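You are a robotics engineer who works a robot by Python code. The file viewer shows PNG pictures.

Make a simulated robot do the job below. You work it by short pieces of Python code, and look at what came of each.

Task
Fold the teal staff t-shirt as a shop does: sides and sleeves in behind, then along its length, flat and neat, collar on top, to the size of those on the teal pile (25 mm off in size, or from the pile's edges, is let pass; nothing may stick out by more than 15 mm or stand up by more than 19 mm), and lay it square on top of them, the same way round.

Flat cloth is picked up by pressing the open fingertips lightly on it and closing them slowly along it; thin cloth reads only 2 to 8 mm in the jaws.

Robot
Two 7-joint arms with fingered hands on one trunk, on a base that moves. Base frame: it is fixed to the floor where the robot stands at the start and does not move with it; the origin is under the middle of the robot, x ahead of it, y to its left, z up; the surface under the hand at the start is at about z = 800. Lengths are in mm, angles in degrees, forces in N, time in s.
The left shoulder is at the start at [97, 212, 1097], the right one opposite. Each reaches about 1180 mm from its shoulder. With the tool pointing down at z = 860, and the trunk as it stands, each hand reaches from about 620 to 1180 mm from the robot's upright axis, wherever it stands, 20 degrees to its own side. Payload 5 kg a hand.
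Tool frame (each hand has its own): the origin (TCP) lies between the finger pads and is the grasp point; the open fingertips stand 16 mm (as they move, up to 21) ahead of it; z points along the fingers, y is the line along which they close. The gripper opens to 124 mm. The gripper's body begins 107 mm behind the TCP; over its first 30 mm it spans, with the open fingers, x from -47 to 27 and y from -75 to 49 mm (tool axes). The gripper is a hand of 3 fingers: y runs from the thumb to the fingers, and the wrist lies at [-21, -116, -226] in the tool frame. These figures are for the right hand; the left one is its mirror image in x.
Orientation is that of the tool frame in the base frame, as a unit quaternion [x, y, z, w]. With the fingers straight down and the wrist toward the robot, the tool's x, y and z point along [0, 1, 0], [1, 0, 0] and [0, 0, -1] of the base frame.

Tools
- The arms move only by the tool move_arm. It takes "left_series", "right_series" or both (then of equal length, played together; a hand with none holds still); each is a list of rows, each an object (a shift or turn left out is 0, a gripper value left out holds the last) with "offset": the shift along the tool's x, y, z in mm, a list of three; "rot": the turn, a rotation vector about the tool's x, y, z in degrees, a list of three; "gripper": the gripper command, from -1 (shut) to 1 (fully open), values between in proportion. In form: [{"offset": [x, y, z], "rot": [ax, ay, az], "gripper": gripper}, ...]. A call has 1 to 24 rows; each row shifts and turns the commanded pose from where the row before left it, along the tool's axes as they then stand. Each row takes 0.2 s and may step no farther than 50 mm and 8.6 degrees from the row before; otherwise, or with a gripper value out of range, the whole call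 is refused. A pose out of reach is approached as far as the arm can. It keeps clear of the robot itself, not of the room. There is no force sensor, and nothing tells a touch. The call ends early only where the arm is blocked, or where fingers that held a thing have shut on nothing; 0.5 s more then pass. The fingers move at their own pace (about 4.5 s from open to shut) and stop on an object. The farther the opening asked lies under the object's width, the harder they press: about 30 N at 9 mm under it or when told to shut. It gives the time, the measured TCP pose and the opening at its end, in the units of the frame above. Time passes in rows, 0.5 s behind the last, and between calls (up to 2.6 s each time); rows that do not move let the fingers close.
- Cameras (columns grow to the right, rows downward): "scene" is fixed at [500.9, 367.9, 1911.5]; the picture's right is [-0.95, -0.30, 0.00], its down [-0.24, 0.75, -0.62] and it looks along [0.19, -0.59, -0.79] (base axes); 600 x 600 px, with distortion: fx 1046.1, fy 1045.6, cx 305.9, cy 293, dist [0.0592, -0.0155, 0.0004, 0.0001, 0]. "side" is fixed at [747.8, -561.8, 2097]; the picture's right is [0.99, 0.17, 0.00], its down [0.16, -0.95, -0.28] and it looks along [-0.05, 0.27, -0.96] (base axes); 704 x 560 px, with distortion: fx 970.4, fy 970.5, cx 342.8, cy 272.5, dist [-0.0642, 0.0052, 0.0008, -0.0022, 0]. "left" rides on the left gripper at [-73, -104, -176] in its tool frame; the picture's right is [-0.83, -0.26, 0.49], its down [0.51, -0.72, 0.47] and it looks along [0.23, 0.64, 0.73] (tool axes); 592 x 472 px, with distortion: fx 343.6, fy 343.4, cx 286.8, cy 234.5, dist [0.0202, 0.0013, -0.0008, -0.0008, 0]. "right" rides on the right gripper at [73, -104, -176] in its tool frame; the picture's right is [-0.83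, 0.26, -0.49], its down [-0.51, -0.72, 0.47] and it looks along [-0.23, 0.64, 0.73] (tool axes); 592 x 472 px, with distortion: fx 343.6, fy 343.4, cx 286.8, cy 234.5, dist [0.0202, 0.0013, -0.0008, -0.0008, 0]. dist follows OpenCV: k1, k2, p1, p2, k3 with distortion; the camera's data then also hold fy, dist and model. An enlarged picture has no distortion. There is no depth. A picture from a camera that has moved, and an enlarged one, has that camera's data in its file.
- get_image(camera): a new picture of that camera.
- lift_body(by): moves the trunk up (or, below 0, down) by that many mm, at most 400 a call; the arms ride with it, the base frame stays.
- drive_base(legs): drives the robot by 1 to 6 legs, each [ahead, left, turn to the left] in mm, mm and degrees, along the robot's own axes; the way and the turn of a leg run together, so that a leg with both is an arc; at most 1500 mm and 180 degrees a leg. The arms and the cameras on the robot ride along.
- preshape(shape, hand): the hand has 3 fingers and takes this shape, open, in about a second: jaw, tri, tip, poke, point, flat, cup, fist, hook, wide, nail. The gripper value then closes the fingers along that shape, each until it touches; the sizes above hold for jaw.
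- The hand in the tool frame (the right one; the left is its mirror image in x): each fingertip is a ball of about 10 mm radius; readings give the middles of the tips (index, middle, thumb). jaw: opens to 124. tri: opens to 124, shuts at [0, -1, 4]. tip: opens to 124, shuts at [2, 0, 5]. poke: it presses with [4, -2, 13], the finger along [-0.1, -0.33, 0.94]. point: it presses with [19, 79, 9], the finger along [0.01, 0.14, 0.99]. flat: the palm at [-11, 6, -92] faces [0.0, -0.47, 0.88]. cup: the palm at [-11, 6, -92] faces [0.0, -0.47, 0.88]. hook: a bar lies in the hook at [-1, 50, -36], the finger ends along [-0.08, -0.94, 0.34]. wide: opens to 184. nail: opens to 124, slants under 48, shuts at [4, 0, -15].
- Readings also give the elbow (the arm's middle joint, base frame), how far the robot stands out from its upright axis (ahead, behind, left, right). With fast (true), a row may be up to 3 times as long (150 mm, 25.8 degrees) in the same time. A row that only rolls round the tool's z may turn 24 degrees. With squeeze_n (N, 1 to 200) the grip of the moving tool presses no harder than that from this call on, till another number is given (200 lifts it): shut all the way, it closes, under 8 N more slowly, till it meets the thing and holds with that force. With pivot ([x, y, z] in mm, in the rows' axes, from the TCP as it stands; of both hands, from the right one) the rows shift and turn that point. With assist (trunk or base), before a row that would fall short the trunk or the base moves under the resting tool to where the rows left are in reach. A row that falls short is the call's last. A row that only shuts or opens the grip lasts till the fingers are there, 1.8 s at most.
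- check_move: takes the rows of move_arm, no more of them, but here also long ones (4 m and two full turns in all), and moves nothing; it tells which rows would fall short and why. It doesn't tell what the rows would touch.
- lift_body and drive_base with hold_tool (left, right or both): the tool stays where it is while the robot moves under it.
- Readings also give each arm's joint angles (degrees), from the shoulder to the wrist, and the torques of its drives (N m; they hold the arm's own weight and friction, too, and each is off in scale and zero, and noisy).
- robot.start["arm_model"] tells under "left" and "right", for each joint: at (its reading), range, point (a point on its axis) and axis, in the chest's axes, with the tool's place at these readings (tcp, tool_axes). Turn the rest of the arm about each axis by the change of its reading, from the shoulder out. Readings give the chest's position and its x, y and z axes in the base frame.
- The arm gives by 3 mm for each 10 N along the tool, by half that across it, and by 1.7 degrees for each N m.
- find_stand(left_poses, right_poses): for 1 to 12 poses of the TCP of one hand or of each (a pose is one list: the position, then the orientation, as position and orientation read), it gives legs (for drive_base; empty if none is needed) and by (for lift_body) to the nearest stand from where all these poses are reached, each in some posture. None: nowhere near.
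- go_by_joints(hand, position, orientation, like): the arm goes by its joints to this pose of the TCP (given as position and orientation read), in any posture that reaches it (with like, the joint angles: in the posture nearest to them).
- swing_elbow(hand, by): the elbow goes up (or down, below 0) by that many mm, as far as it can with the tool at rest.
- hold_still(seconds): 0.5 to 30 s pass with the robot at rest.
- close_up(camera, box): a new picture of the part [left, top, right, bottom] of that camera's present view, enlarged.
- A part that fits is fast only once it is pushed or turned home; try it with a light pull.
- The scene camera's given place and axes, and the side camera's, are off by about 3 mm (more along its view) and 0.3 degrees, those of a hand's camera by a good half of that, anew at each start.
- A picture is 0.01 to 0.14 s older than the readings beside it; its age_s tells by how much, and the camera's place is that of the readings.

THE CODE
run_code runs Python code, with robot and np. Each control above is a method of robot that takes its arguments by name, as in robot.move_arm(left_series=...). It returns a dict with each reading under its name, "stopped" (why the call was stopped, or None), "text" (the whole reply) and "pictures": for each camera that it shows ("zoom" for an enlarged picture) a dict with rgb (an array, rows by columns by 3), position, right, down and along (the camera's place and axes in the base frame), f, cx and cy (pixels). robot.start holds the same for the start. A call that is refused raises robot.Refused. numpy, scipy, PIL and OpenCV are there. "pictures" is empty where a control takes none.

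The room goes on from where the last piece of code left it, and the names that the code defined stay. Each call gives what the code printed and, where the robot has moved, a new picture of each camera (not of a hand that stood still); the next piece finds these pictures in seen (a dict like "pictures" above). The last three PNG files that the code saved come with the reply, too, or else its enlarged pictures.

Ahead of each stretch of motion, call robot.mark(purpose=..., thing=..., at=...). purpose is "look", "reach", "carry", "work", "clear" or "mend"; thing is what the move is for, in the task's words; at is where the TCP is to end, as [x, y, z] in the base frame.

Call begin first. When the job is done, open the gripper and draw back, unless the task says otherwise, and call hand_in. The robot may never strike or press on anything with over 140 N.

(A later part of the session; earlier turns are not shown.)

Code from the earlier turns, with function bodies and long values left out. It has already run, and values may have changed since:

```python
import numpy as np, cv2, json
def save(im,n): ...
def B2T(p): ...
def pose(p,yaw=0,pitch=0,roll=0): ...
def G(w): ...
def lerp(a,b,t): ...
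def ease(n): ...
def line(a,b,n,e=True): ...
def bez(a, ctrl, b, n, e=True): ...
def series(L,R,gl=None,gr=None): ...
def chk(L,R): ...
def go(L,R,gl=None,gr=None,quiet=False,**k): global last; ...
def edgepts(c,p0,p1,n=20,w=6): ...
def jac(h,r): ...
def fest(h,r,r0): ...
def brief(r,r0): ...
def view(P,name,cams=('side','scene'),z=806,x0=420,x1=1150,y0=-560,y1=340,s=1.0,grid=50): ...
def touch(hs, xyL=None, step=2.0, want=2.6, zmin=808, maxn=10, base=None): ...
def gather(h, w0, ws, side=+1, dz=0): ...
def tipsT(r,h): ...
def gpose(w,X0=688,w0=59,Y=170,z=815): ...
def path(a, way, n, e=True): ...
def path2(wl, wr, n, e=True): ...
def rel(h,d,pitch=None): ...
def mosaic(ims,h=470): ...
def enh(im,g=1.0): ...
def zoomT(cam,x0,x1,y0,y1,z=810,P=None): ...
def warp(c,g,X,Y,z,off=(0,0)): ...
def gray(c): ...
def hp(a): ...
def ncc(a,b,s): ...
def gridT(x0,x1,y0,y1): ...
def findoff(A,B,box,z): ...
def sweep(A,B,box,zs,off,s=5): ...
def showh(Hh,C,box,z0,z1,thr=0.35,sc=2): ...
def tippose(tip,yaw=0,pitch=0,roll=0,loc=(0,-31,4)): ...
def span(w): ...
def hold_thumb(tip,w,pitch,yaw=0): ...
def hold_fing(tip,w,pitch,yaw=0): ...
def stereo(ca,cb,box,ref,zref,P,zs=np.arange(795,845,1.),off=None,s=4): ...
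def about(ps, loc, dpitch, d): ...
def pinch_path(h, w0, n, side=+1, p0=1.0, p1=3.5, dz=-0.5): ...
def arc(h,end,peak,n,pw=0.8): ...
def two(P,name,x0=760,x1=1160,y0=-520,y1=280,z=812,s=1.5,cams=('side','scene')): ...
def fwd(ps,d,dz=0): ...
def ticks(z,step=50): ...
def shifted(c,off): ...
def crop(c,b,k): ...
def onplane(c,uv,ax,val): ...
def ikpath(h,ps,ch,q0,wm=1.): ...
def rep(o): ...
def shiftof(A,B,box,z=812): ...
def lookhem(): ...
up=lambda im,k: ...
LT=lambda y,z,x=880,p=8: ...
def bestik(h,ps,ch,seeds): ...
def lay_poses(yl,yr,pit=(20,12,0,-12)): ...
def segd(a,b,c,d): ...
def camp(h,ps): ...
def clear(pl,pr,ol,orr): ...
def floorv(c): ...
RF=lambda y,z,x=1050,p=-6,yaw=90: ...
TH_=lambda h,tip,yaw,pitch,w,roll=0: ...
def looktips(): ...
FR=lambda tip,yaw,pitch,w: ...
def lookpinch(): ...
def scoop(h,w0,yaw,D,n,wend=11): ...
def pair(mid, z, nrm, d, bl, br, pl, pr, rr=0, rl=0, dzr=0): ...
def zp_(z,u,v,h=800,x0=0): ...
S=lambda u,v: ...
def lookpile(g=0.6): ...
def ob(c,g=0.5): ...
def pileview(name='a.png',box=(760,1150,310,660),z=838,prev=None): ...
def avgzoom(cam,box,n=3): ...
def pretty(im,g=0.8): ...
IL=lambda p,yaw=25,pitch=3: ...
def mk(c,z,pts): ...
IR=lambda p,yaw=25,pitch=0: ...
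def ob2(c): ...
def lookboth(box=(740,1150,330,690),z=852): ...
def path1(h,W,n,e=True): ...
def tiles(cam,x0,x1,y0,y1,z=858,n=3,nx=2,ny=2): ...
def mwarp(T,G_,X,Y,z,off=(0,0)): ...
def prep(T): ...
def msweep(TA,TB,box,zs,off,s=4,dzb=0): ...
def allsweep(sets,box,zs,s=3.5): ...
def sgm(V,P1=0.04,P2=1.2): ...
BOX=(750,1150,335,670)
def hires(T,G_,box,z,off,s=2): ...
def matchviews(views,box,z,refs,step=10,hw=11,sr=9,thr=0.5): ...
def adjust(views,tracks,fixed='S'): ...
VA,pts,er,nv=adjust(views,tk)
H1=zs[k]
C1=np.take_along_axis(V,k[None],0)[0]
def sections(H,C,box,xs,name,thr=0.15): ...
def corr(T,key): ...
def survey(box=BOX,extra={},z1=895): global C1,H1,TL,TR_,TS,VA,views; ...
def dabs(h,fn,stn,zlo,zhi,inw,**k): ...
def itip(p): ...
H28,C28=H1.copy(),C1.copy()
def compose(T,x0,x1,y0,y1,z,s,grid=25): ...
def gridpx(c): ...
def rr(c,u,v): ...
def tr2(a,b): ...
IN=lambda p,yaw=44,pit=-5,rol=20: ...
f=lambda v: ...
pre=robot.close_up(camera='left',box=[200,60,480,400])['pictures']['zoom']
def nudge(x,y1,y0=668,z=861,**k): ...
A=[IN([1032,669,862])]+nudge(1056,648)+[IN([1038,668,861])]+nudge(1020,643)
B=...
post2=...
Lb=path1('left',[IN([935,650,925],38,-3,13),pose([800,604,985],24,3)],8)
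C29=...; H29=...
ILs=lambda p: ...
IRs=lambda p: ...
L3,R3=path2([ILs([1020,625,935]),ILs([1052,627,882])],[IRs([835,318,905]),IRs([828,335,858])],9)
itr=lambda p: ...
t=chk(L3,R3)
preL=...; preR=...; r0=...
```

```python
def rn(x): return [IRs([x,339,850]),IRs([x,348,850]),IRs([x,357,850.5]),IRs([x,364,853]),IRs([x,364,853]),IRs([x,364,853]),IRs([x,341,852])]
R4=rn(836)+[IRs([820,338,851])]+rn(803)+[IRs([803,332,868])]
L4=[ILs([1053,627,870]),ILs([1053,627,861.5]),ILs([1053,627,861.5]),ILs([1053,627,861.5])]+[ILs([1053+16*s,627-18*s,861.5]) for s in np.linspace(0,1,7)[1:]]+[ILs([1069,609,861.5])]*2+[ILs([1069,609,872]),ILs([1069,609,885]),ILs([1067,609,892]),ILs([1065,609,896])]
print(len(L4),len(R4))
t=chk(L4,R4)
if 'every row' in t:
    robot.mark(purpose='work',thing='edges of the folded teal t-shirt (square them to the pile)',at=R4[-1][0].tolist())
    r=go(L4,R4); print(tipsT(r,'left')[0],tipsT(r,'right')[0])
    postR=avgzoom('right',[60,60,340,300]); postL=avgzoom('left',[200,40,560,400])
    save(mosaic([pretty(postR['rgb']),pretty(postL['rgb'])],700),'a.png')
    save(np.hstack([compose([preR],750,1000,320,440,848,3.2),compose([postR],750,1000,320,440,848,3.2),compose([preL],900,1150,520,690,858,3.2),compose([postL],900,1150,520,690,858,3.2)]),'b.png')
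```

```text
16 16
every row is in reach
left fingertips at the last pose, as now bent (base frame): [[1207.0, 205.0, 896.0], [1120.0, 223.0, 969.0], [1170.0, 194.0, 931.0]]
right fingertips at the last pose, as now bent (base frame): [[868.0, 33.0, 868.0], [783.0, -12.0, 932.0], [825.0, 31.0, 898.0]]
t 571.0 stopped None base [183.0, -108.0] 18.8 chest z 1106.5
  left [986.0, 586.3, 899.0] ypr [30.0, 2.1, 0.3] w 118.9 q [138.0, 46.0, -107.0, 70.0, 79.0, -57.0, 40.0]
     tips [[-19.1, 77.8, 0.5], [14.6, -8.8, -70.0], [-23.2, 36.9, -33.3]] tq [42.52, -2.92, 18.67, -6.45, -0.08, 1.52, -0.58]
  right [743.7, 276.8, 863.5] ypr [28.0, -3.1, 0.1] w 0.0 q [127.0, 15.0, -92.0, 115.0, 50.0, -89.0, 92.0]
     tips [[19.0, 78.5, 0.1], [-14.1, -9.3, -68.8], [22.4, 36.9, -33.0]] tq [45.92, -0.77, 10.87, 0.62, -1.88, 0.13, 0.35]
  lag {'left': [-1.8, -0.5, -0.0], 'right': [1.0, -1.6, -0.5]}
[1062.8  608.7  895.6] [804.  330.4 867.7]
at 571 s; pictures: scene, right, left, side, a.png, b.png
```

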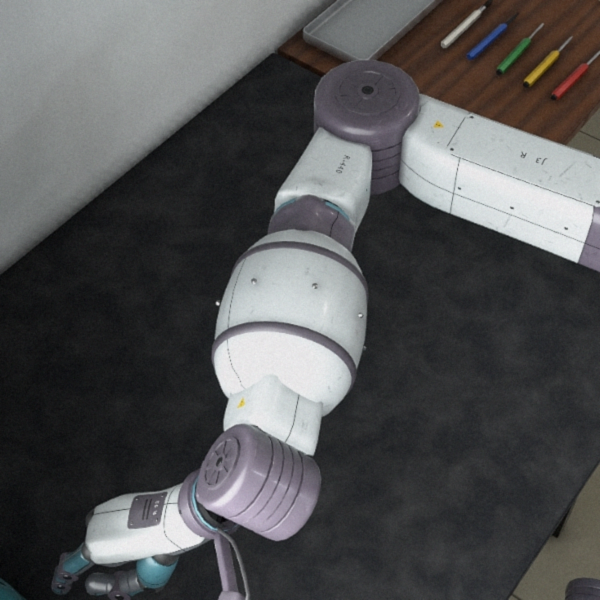

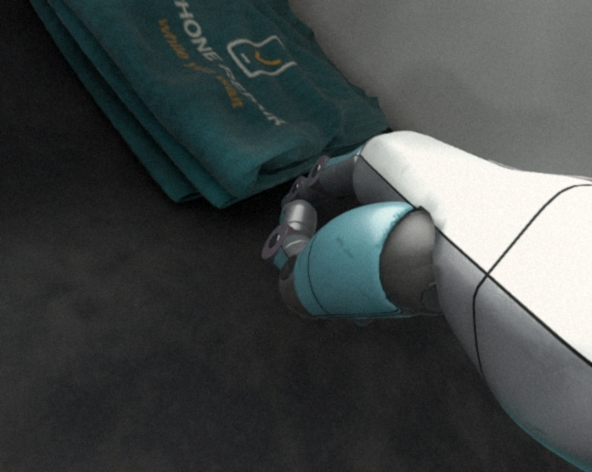

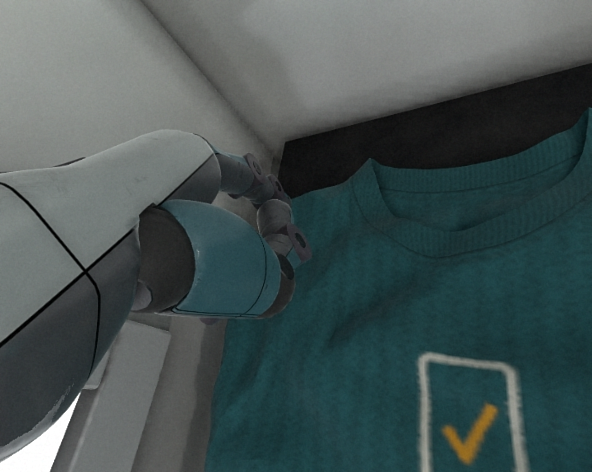

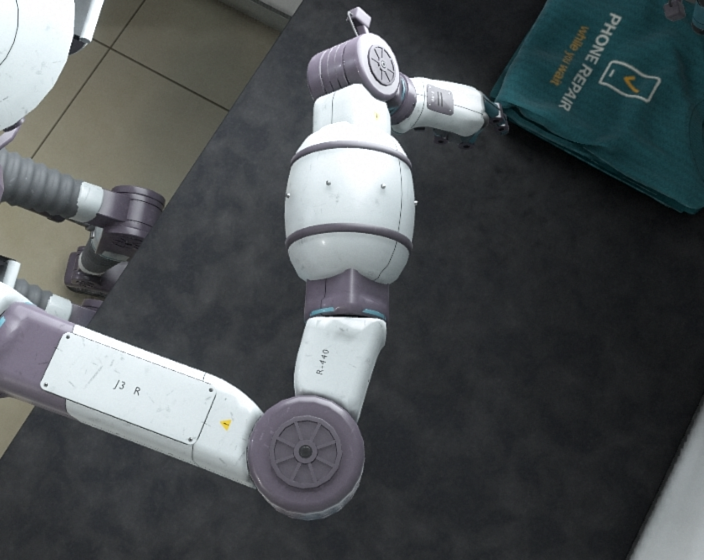

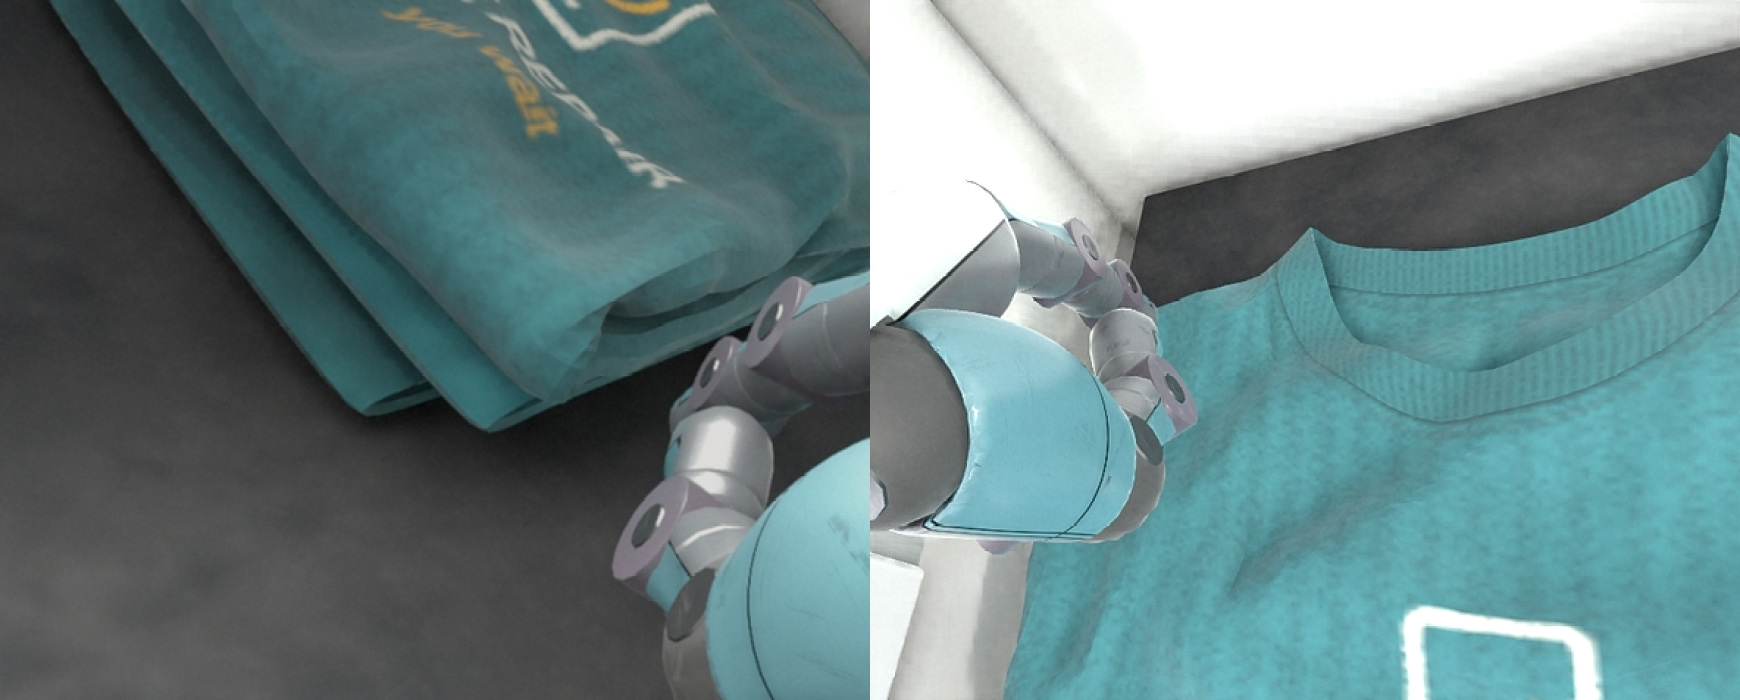

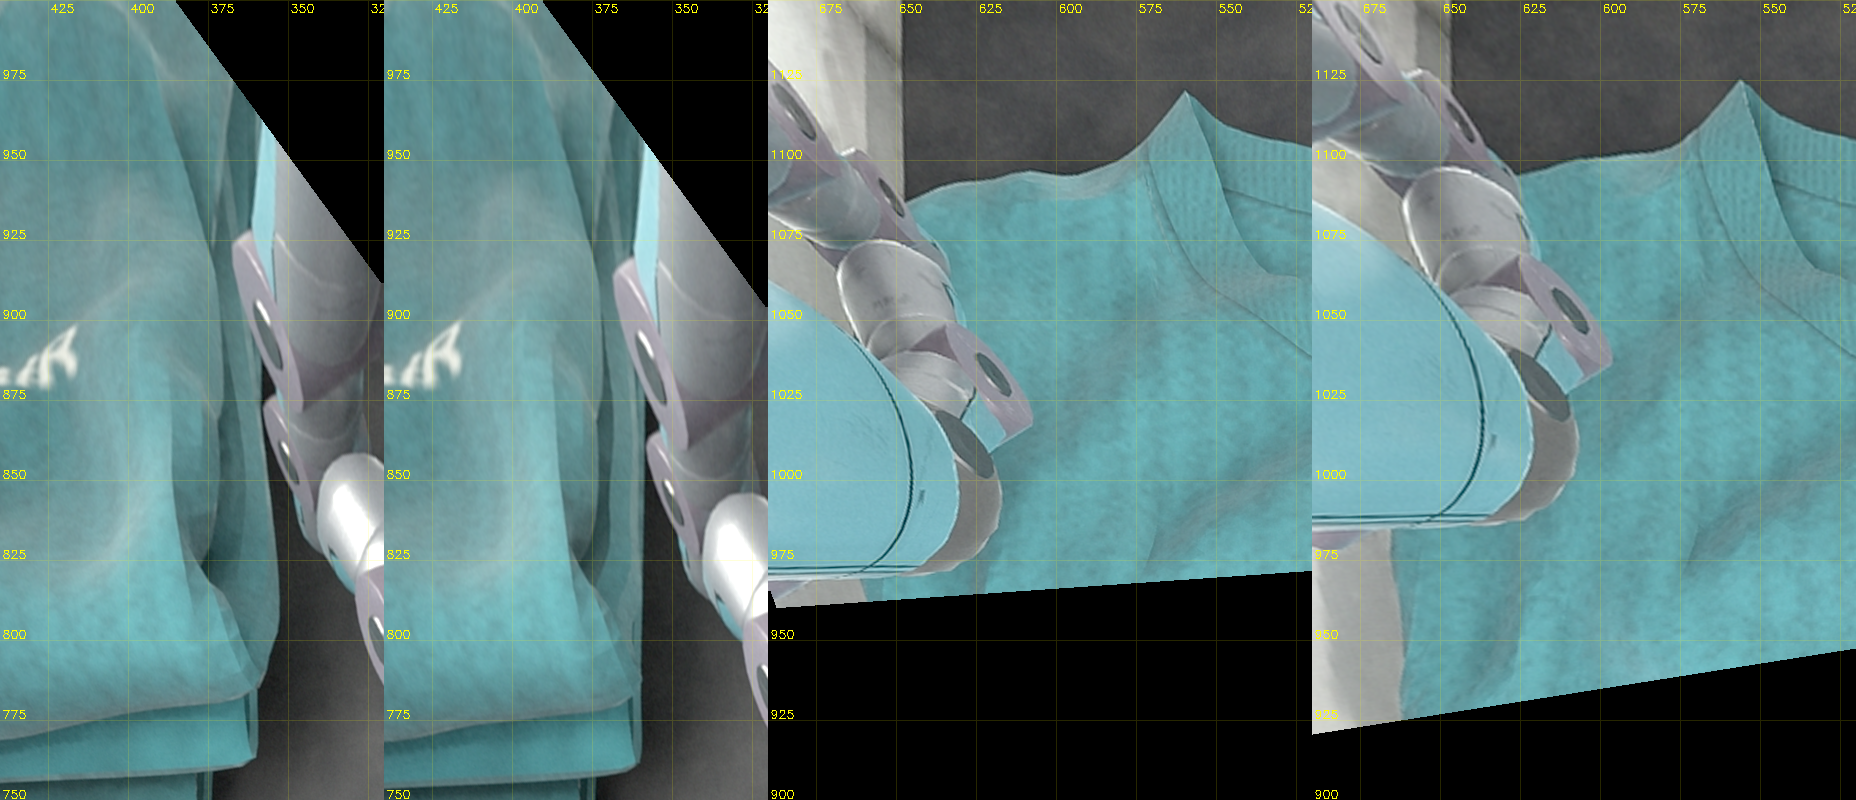

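```python
L5,R5=path2([ILs([1030,612,940]),pose([800,604,985],24,3)],[IRs([825,315,915]),pose([815,235,975],30,2)],9)
t=chk(L5,R5)
if 'every row' in t:
    robot.mark(purpose='clear',thing='folded teal t-shirt',at=R5[-1][0].tolist())
    r=go(L5,R5,quiet=True); print(r['stopped'])
    VA29=VA
    im=survey(); H30,C30=H1.copy(),C1.copy()
    save(np.hstack([im,showh(H30-H29,np.minimum(C29,C30),BOX,-12,12,0.12,2.2)]),'c.png')
    save(np.hstack([compose(VA29['L'][0],750,1150,560,690,860,2.6),compose(VA['L'][0],750,1150,560,690,860,2.6),compose(VA29['R'][0],750,1150,320,440,860,2.6),compose(VA['R'][0],750,1150,320,440,860,2.6),compose(VA['S'][0],750,1150,320,440,860,2.6)]),'a.png')
    sections(H30,C30,BOX,[790,815,840,865,890,915,940,965,1000],'b.png')
```

```text
every row is in reach
left fingertips at the last pose, as now bent (base frame): [[1037.0, 277.0, 989.0], [945.0, 304.0, 1055.0], [995.0, 271.0, 1020.0]]
right fingertips at the last pose, as now bent (base frame): [[920.0, -31.0, 977.0], [837.0, -78.0, 1043.0], [878.0, -34.0, 1009.0]]
None
S 664 [0. 0. 0.] [0. 0. 0.]
L 602 [-0.3 -2.5 -3.5] [ 0.08  0.36 -0.15]
R 577 [ 1.4 -4.5  0.4] [-0.1  -0.06 -0.33]
res [0.09629099 0.20242166 0.41742012]
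at 574 s; pictures: scene, right, left, side, c.png, a.png, b.png
```

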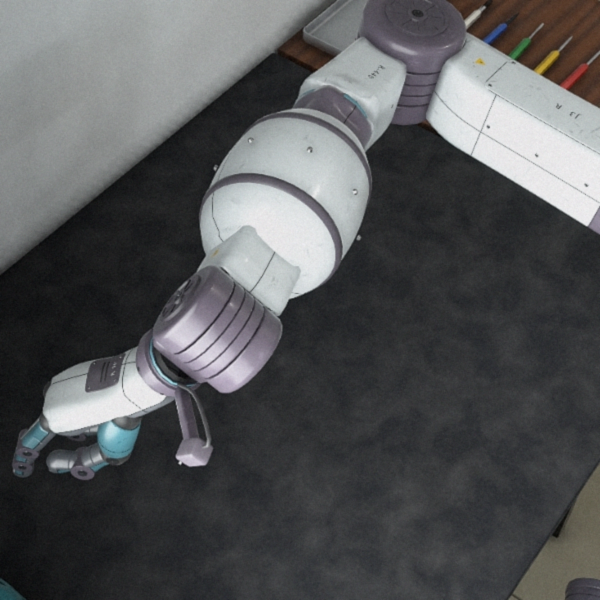

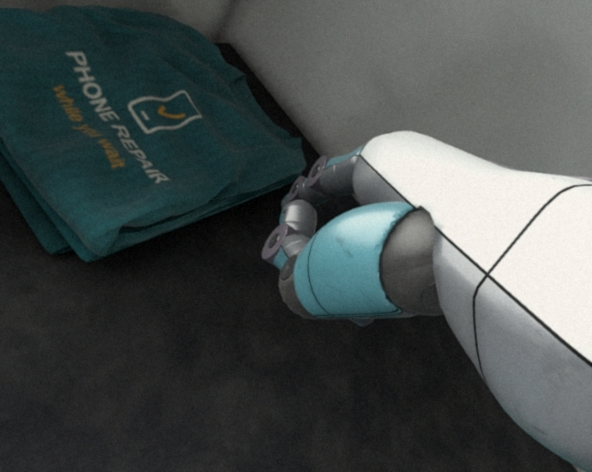

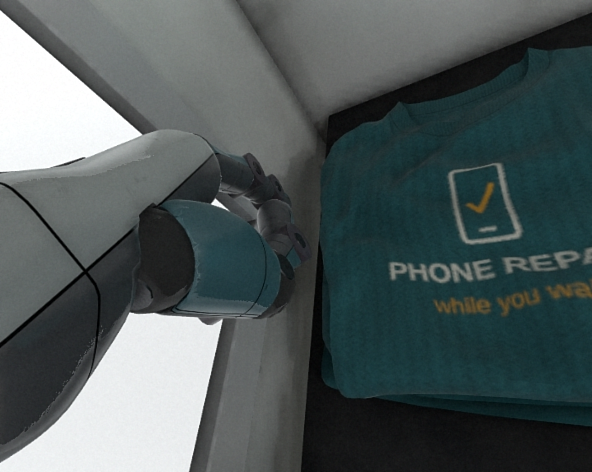

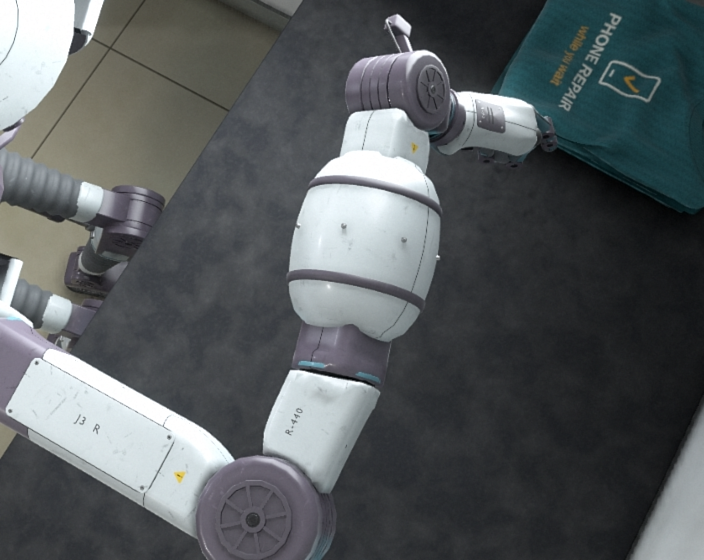

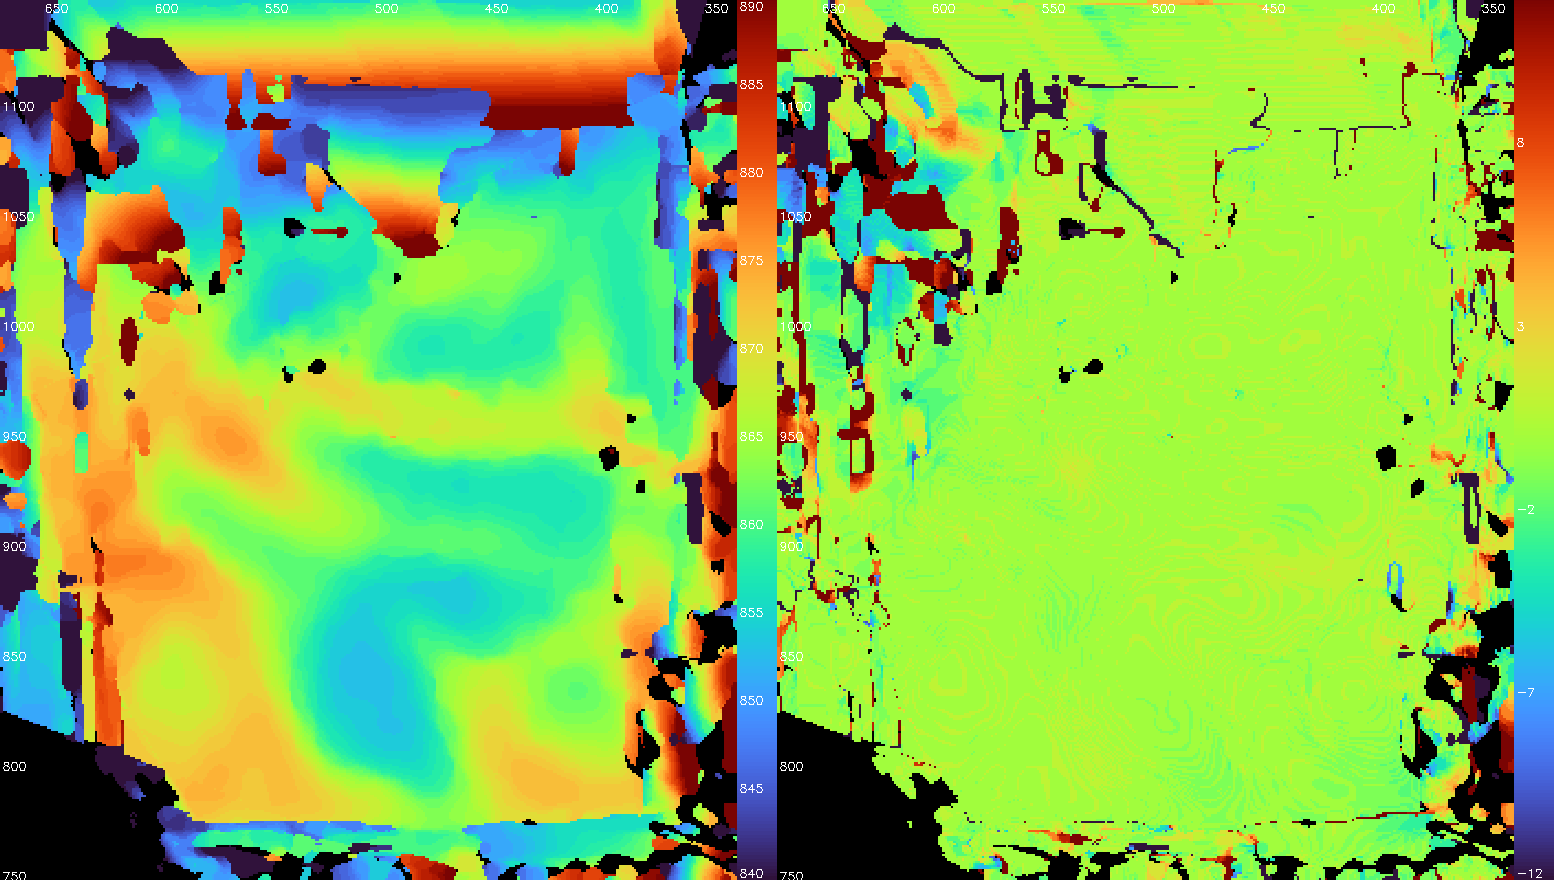

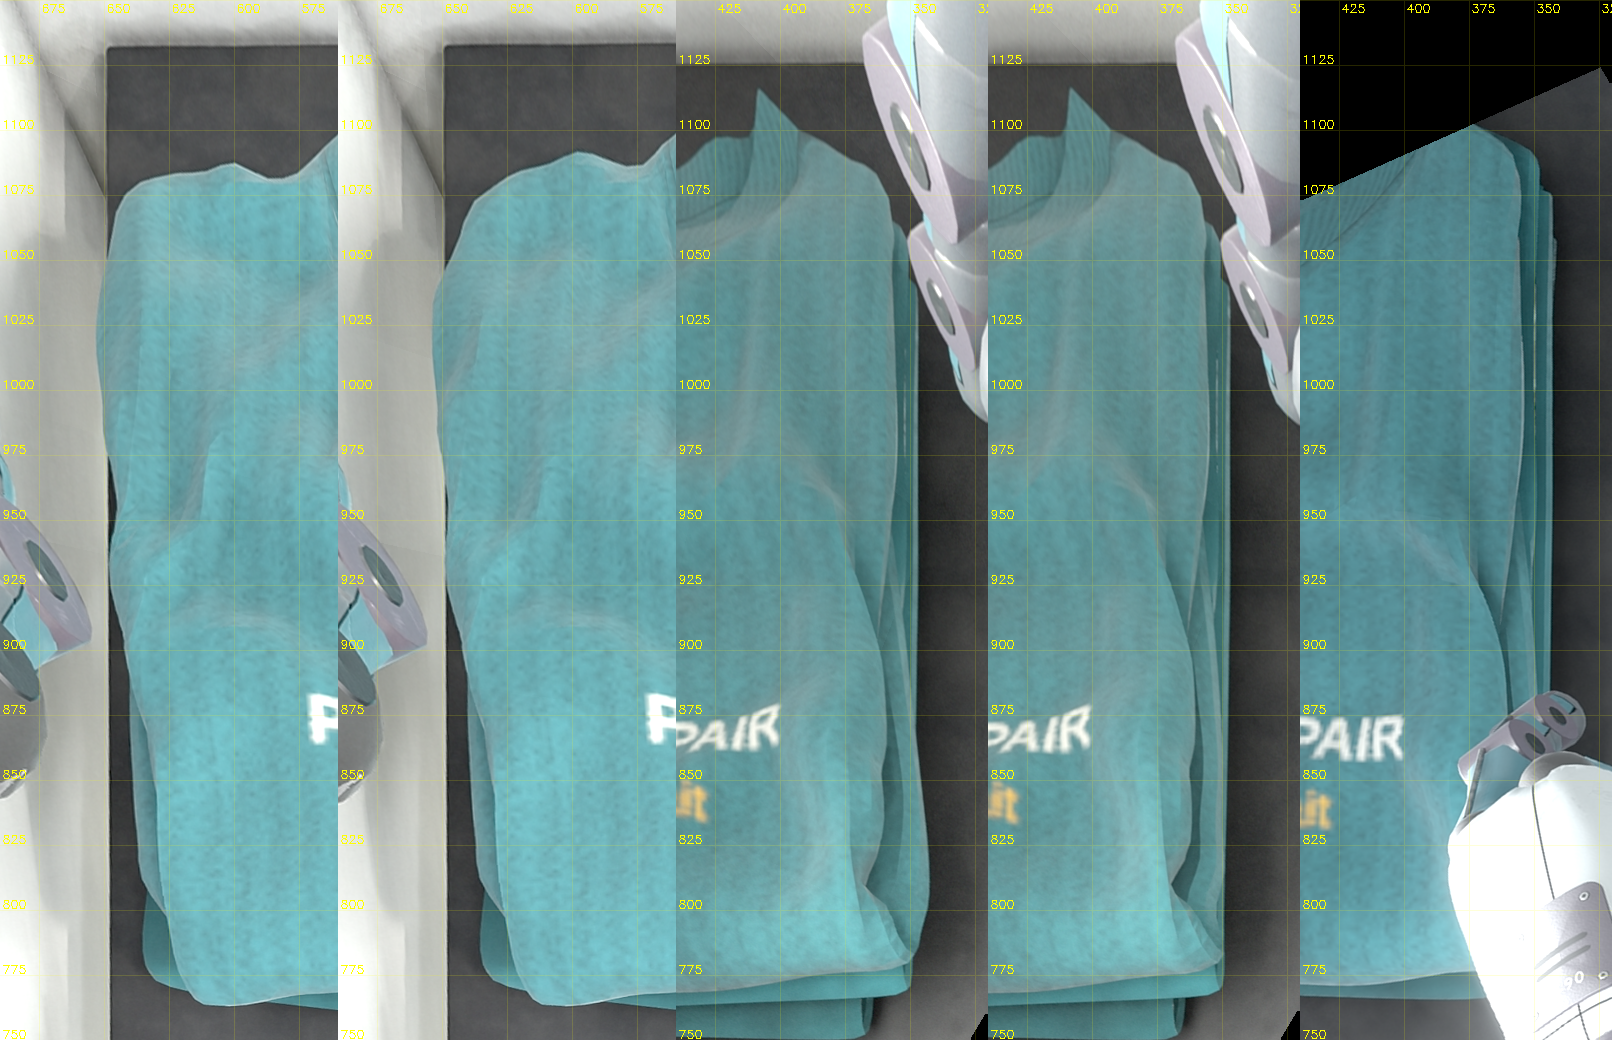

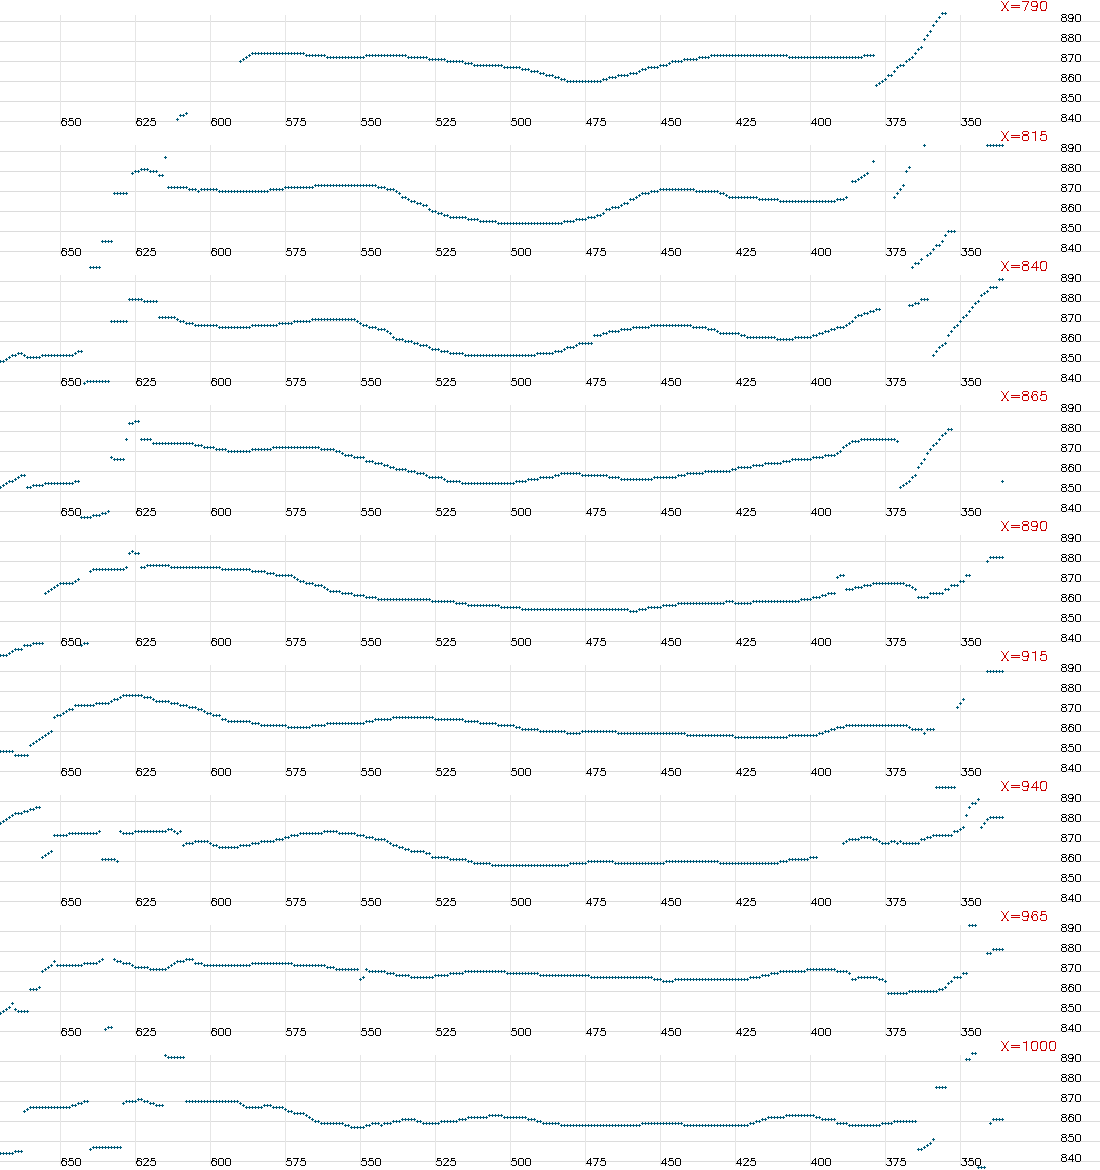

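```python
zl=avgzoom('left',[305,110,425,260],4); zr=avgzoom('right',[60,0,260,90],4)
save(mosaic([pretty(zl['rgb'],1.2),pretty(zr['rgb'],1.2)],740),'a.png')
print(np.round(B2T(zl['position'])),np.round(B2T(zr['position'])))
```

```text
[ 724.  492. 1157.] [ 683.  241. 1147.]
at 574 s; pictures: a.png
```

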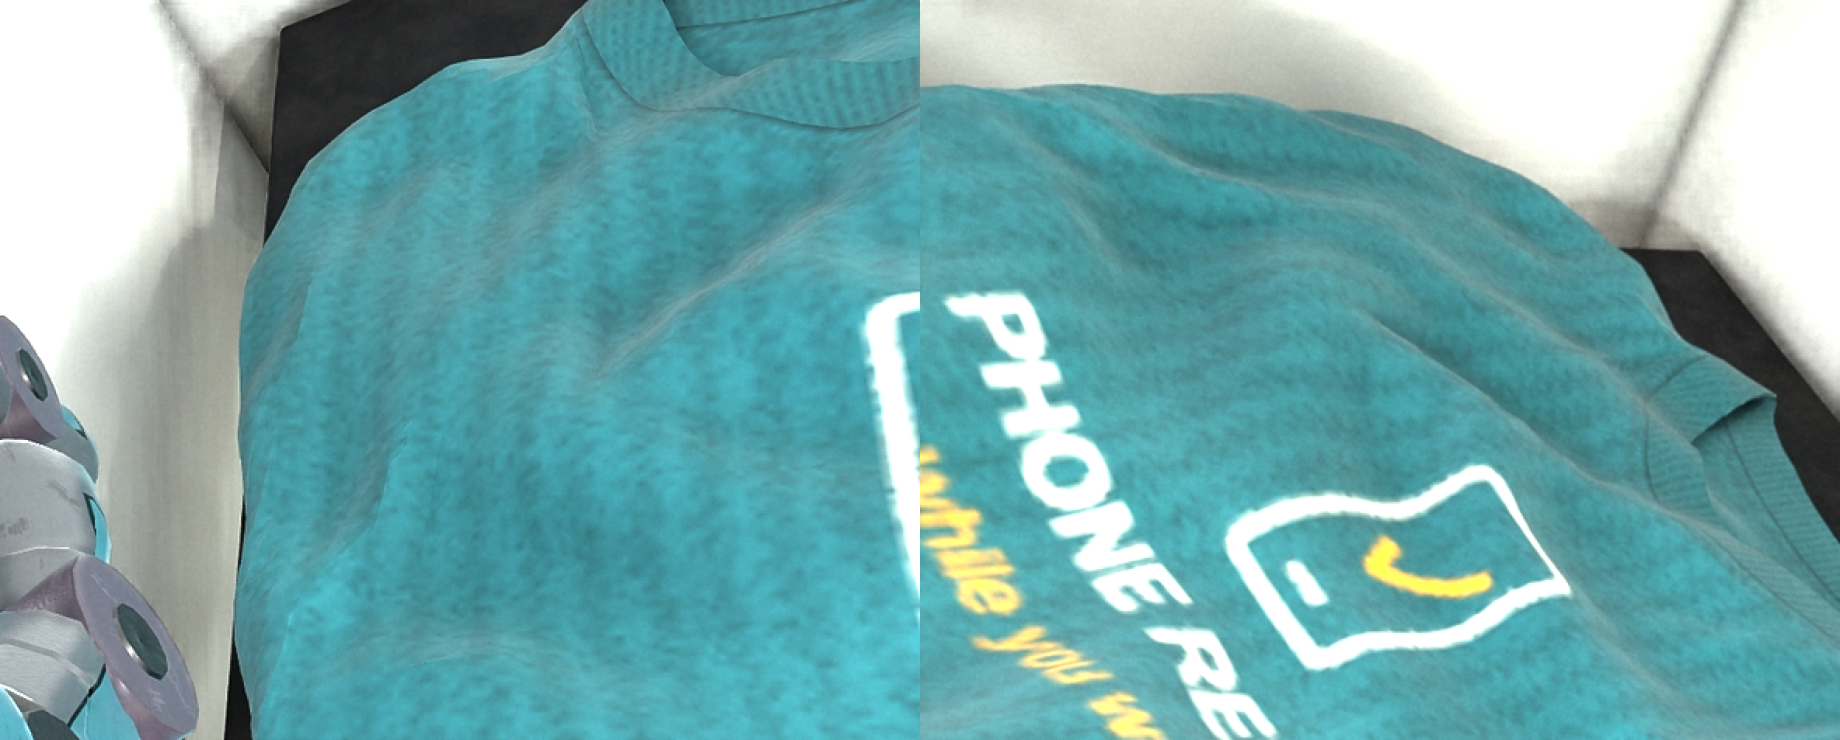

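```python
La=path1('left',[ILs([985,632,935]),ILs([1018,641,885])],8)
Ls=[ILs([1018,641,872]),ILs([1018,641,862]),ILs([1018,641,861.5])]+[ILs([1018+2*s,641-27*s,861.5]) for s in np.linspace(0,1,8)[1:]]+[ILs([1020,614,861.5])]*2+[ILs([1020,614,873]),ILs([1020,614,890])]
t=chk(La+Ls,None)
if 'every row' in t:
    robot.mark(purpose='reach',thing='left edge of the folded teal t-shirt',at=La[-1][0].tolist())
    r=go(La,None,quiet=True); r0=r; print(r['stopped'],tipsT(r,'left')[0])
    preL=avgzoom('left',[200,40,560,400],2)
    robot.mark(purpose='work',thing='left edge of the folded teal t-shirt (square it to the pile)',at=Ls[-1][0].tolist())
    r=go(Ls,None,quiet=True); print(r['stopped'],tipsT(r,'left')[0])
    postL=avgzoom('left',[200,40,560,400],2); zr2=avgzoom('right',[60,0,260,90],3)
    save(mosaic([pretty(zr['rgb'],1.2),pretty(zr2['rgb'],1.2)],700),'a.png')
    save(np.hstack([compose([preL],880,1150,520,690,862,3.2),compose([postL],880,1150,520,690,862,3.2)]),'b.png')
```

```text
every row is in reach
left fingertips at the last pose, as now bent (base frame): [[1168.0, 225.0, 890.0], [1080.0, 243.0, 963.0], [1129.0, 214.0, 925.0]]
None [1016.2  641.6  884.2]
None [1017.3  614.5  889.4]
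at 579 s; pictures: scene, left, side, a.png, b.png
```

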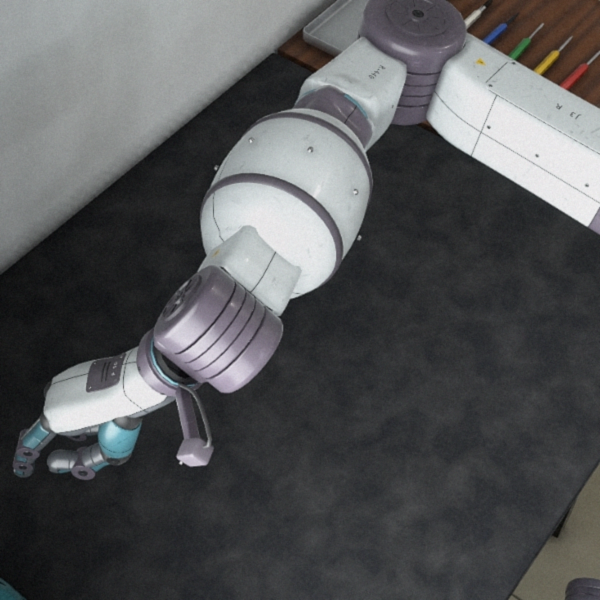

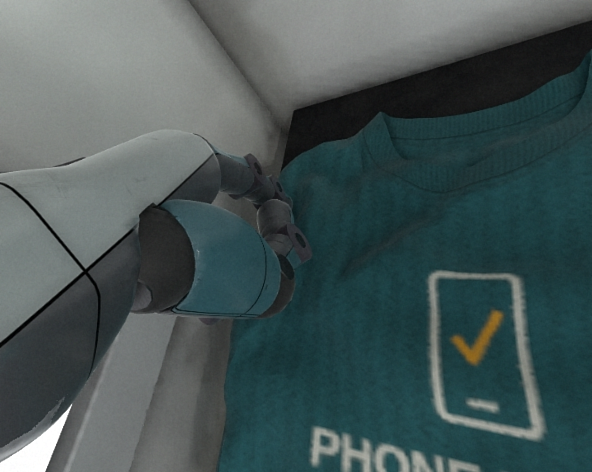

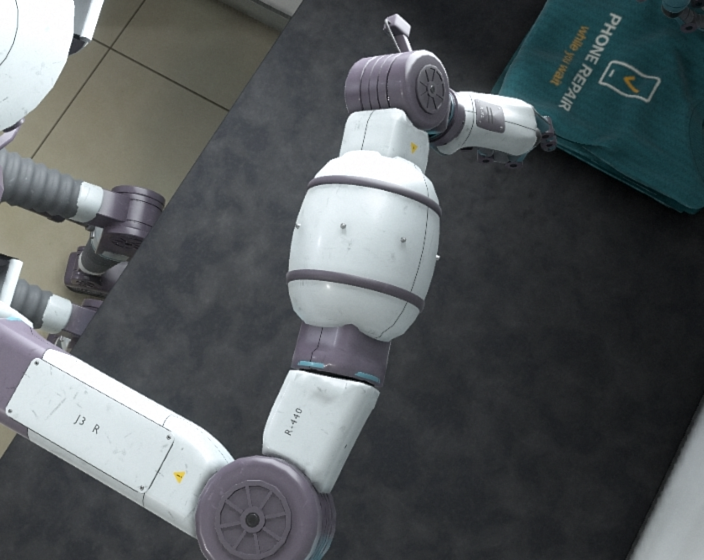

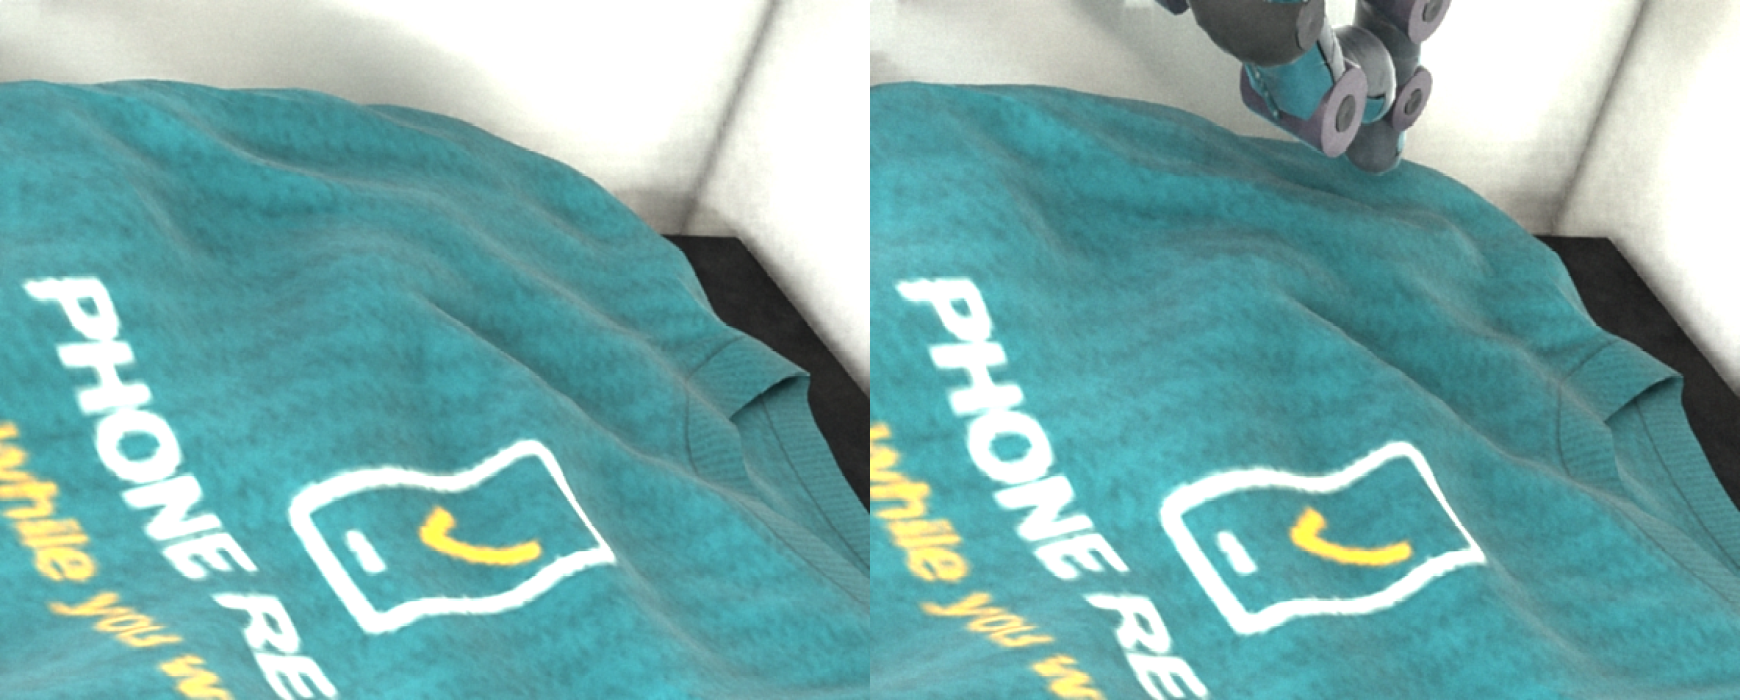

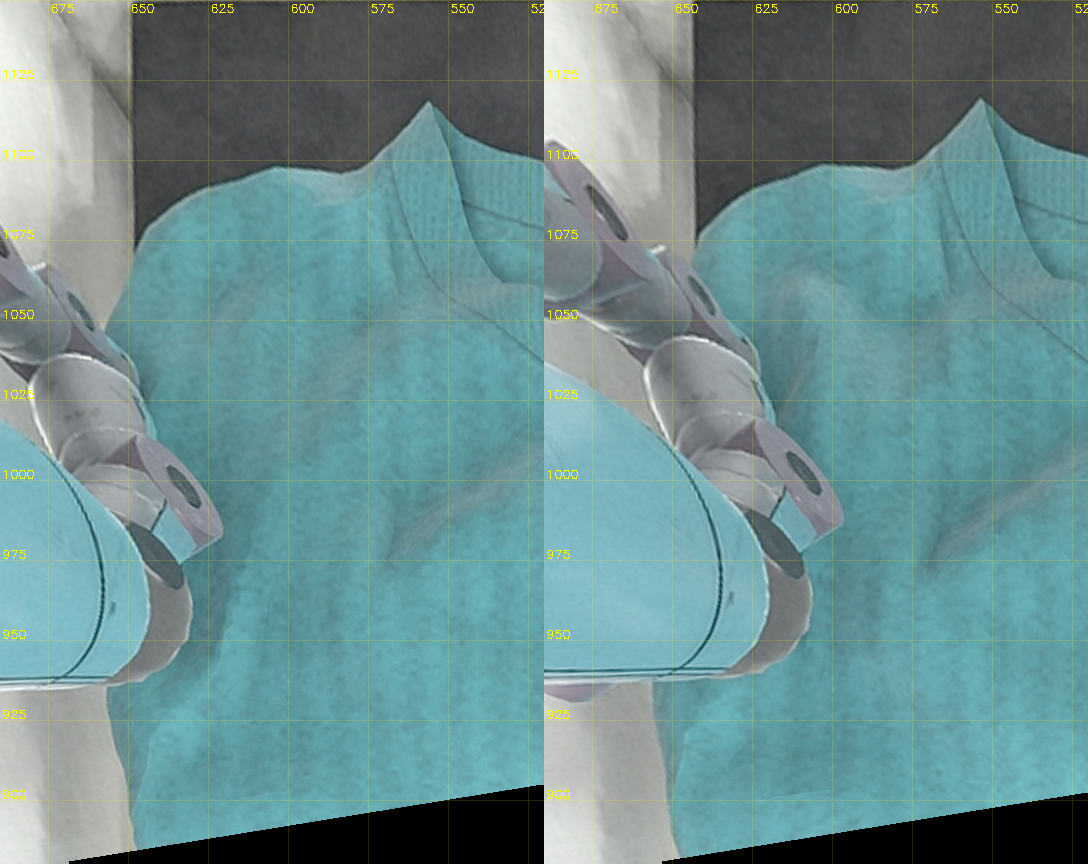

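```python
Lb=path1('left',[ILs([990,614,940]),pose([800,604,985],24,3)],8)
t=chk(Lb,None)
if 'every row' in t:
    robot.mark(purpose='clear',thing='folded teal t-shirt',at=Lb[-1][0].tolist())
    r=go(Lb,None,quiet=True); print(r['stopped'])
    VA30=VA
    im=survey(); H31,C31=H1.copy(),C1.copy()
    save(np.hstack([im,showh(H31-H30,np.minimum(C31,C30),BOX,-12,12,0.12,2.2)]),'c.png')
    save(np.hstack([compose(VA30['L'][0],750,1150,560,690,860,2.6),compose(VA['L'][0],750,1150,560,690,860,2.6),compose(VA30['R'][0],750,1150,560,690,860,2.6),compose(VA['R'][0],750,1150,560,690,860,2.6),compose(VA['S'][0],750,1150,560,690,860,2.6)]),'a.png')
    sections(H31,C31,BOX,[865,890,915,940,965,985,1005,1020,1035],'b.png')
```

```text
every row is in reach
left fingertips at the last pose, as now bent (base frame): [[1037.0, 277.0, 989.0], [945.0, 304.0, 1054.0], [995.0, 271.0, 1020.0]]
None
S 648 [0. 0. 0.] [0. 0. 0.]
L 582 [-0.3 -2.1 -3.3] [ 0.07  0.44 -0.15]
R 576 [ 1.4 -4.4  0.4] [-0.09 -0.05 -0.3 ]
res [0.09183813 0.20973319 0.40290191]
at 581 s; pictures: scene, left, side, c.png, a.png, b.png
```

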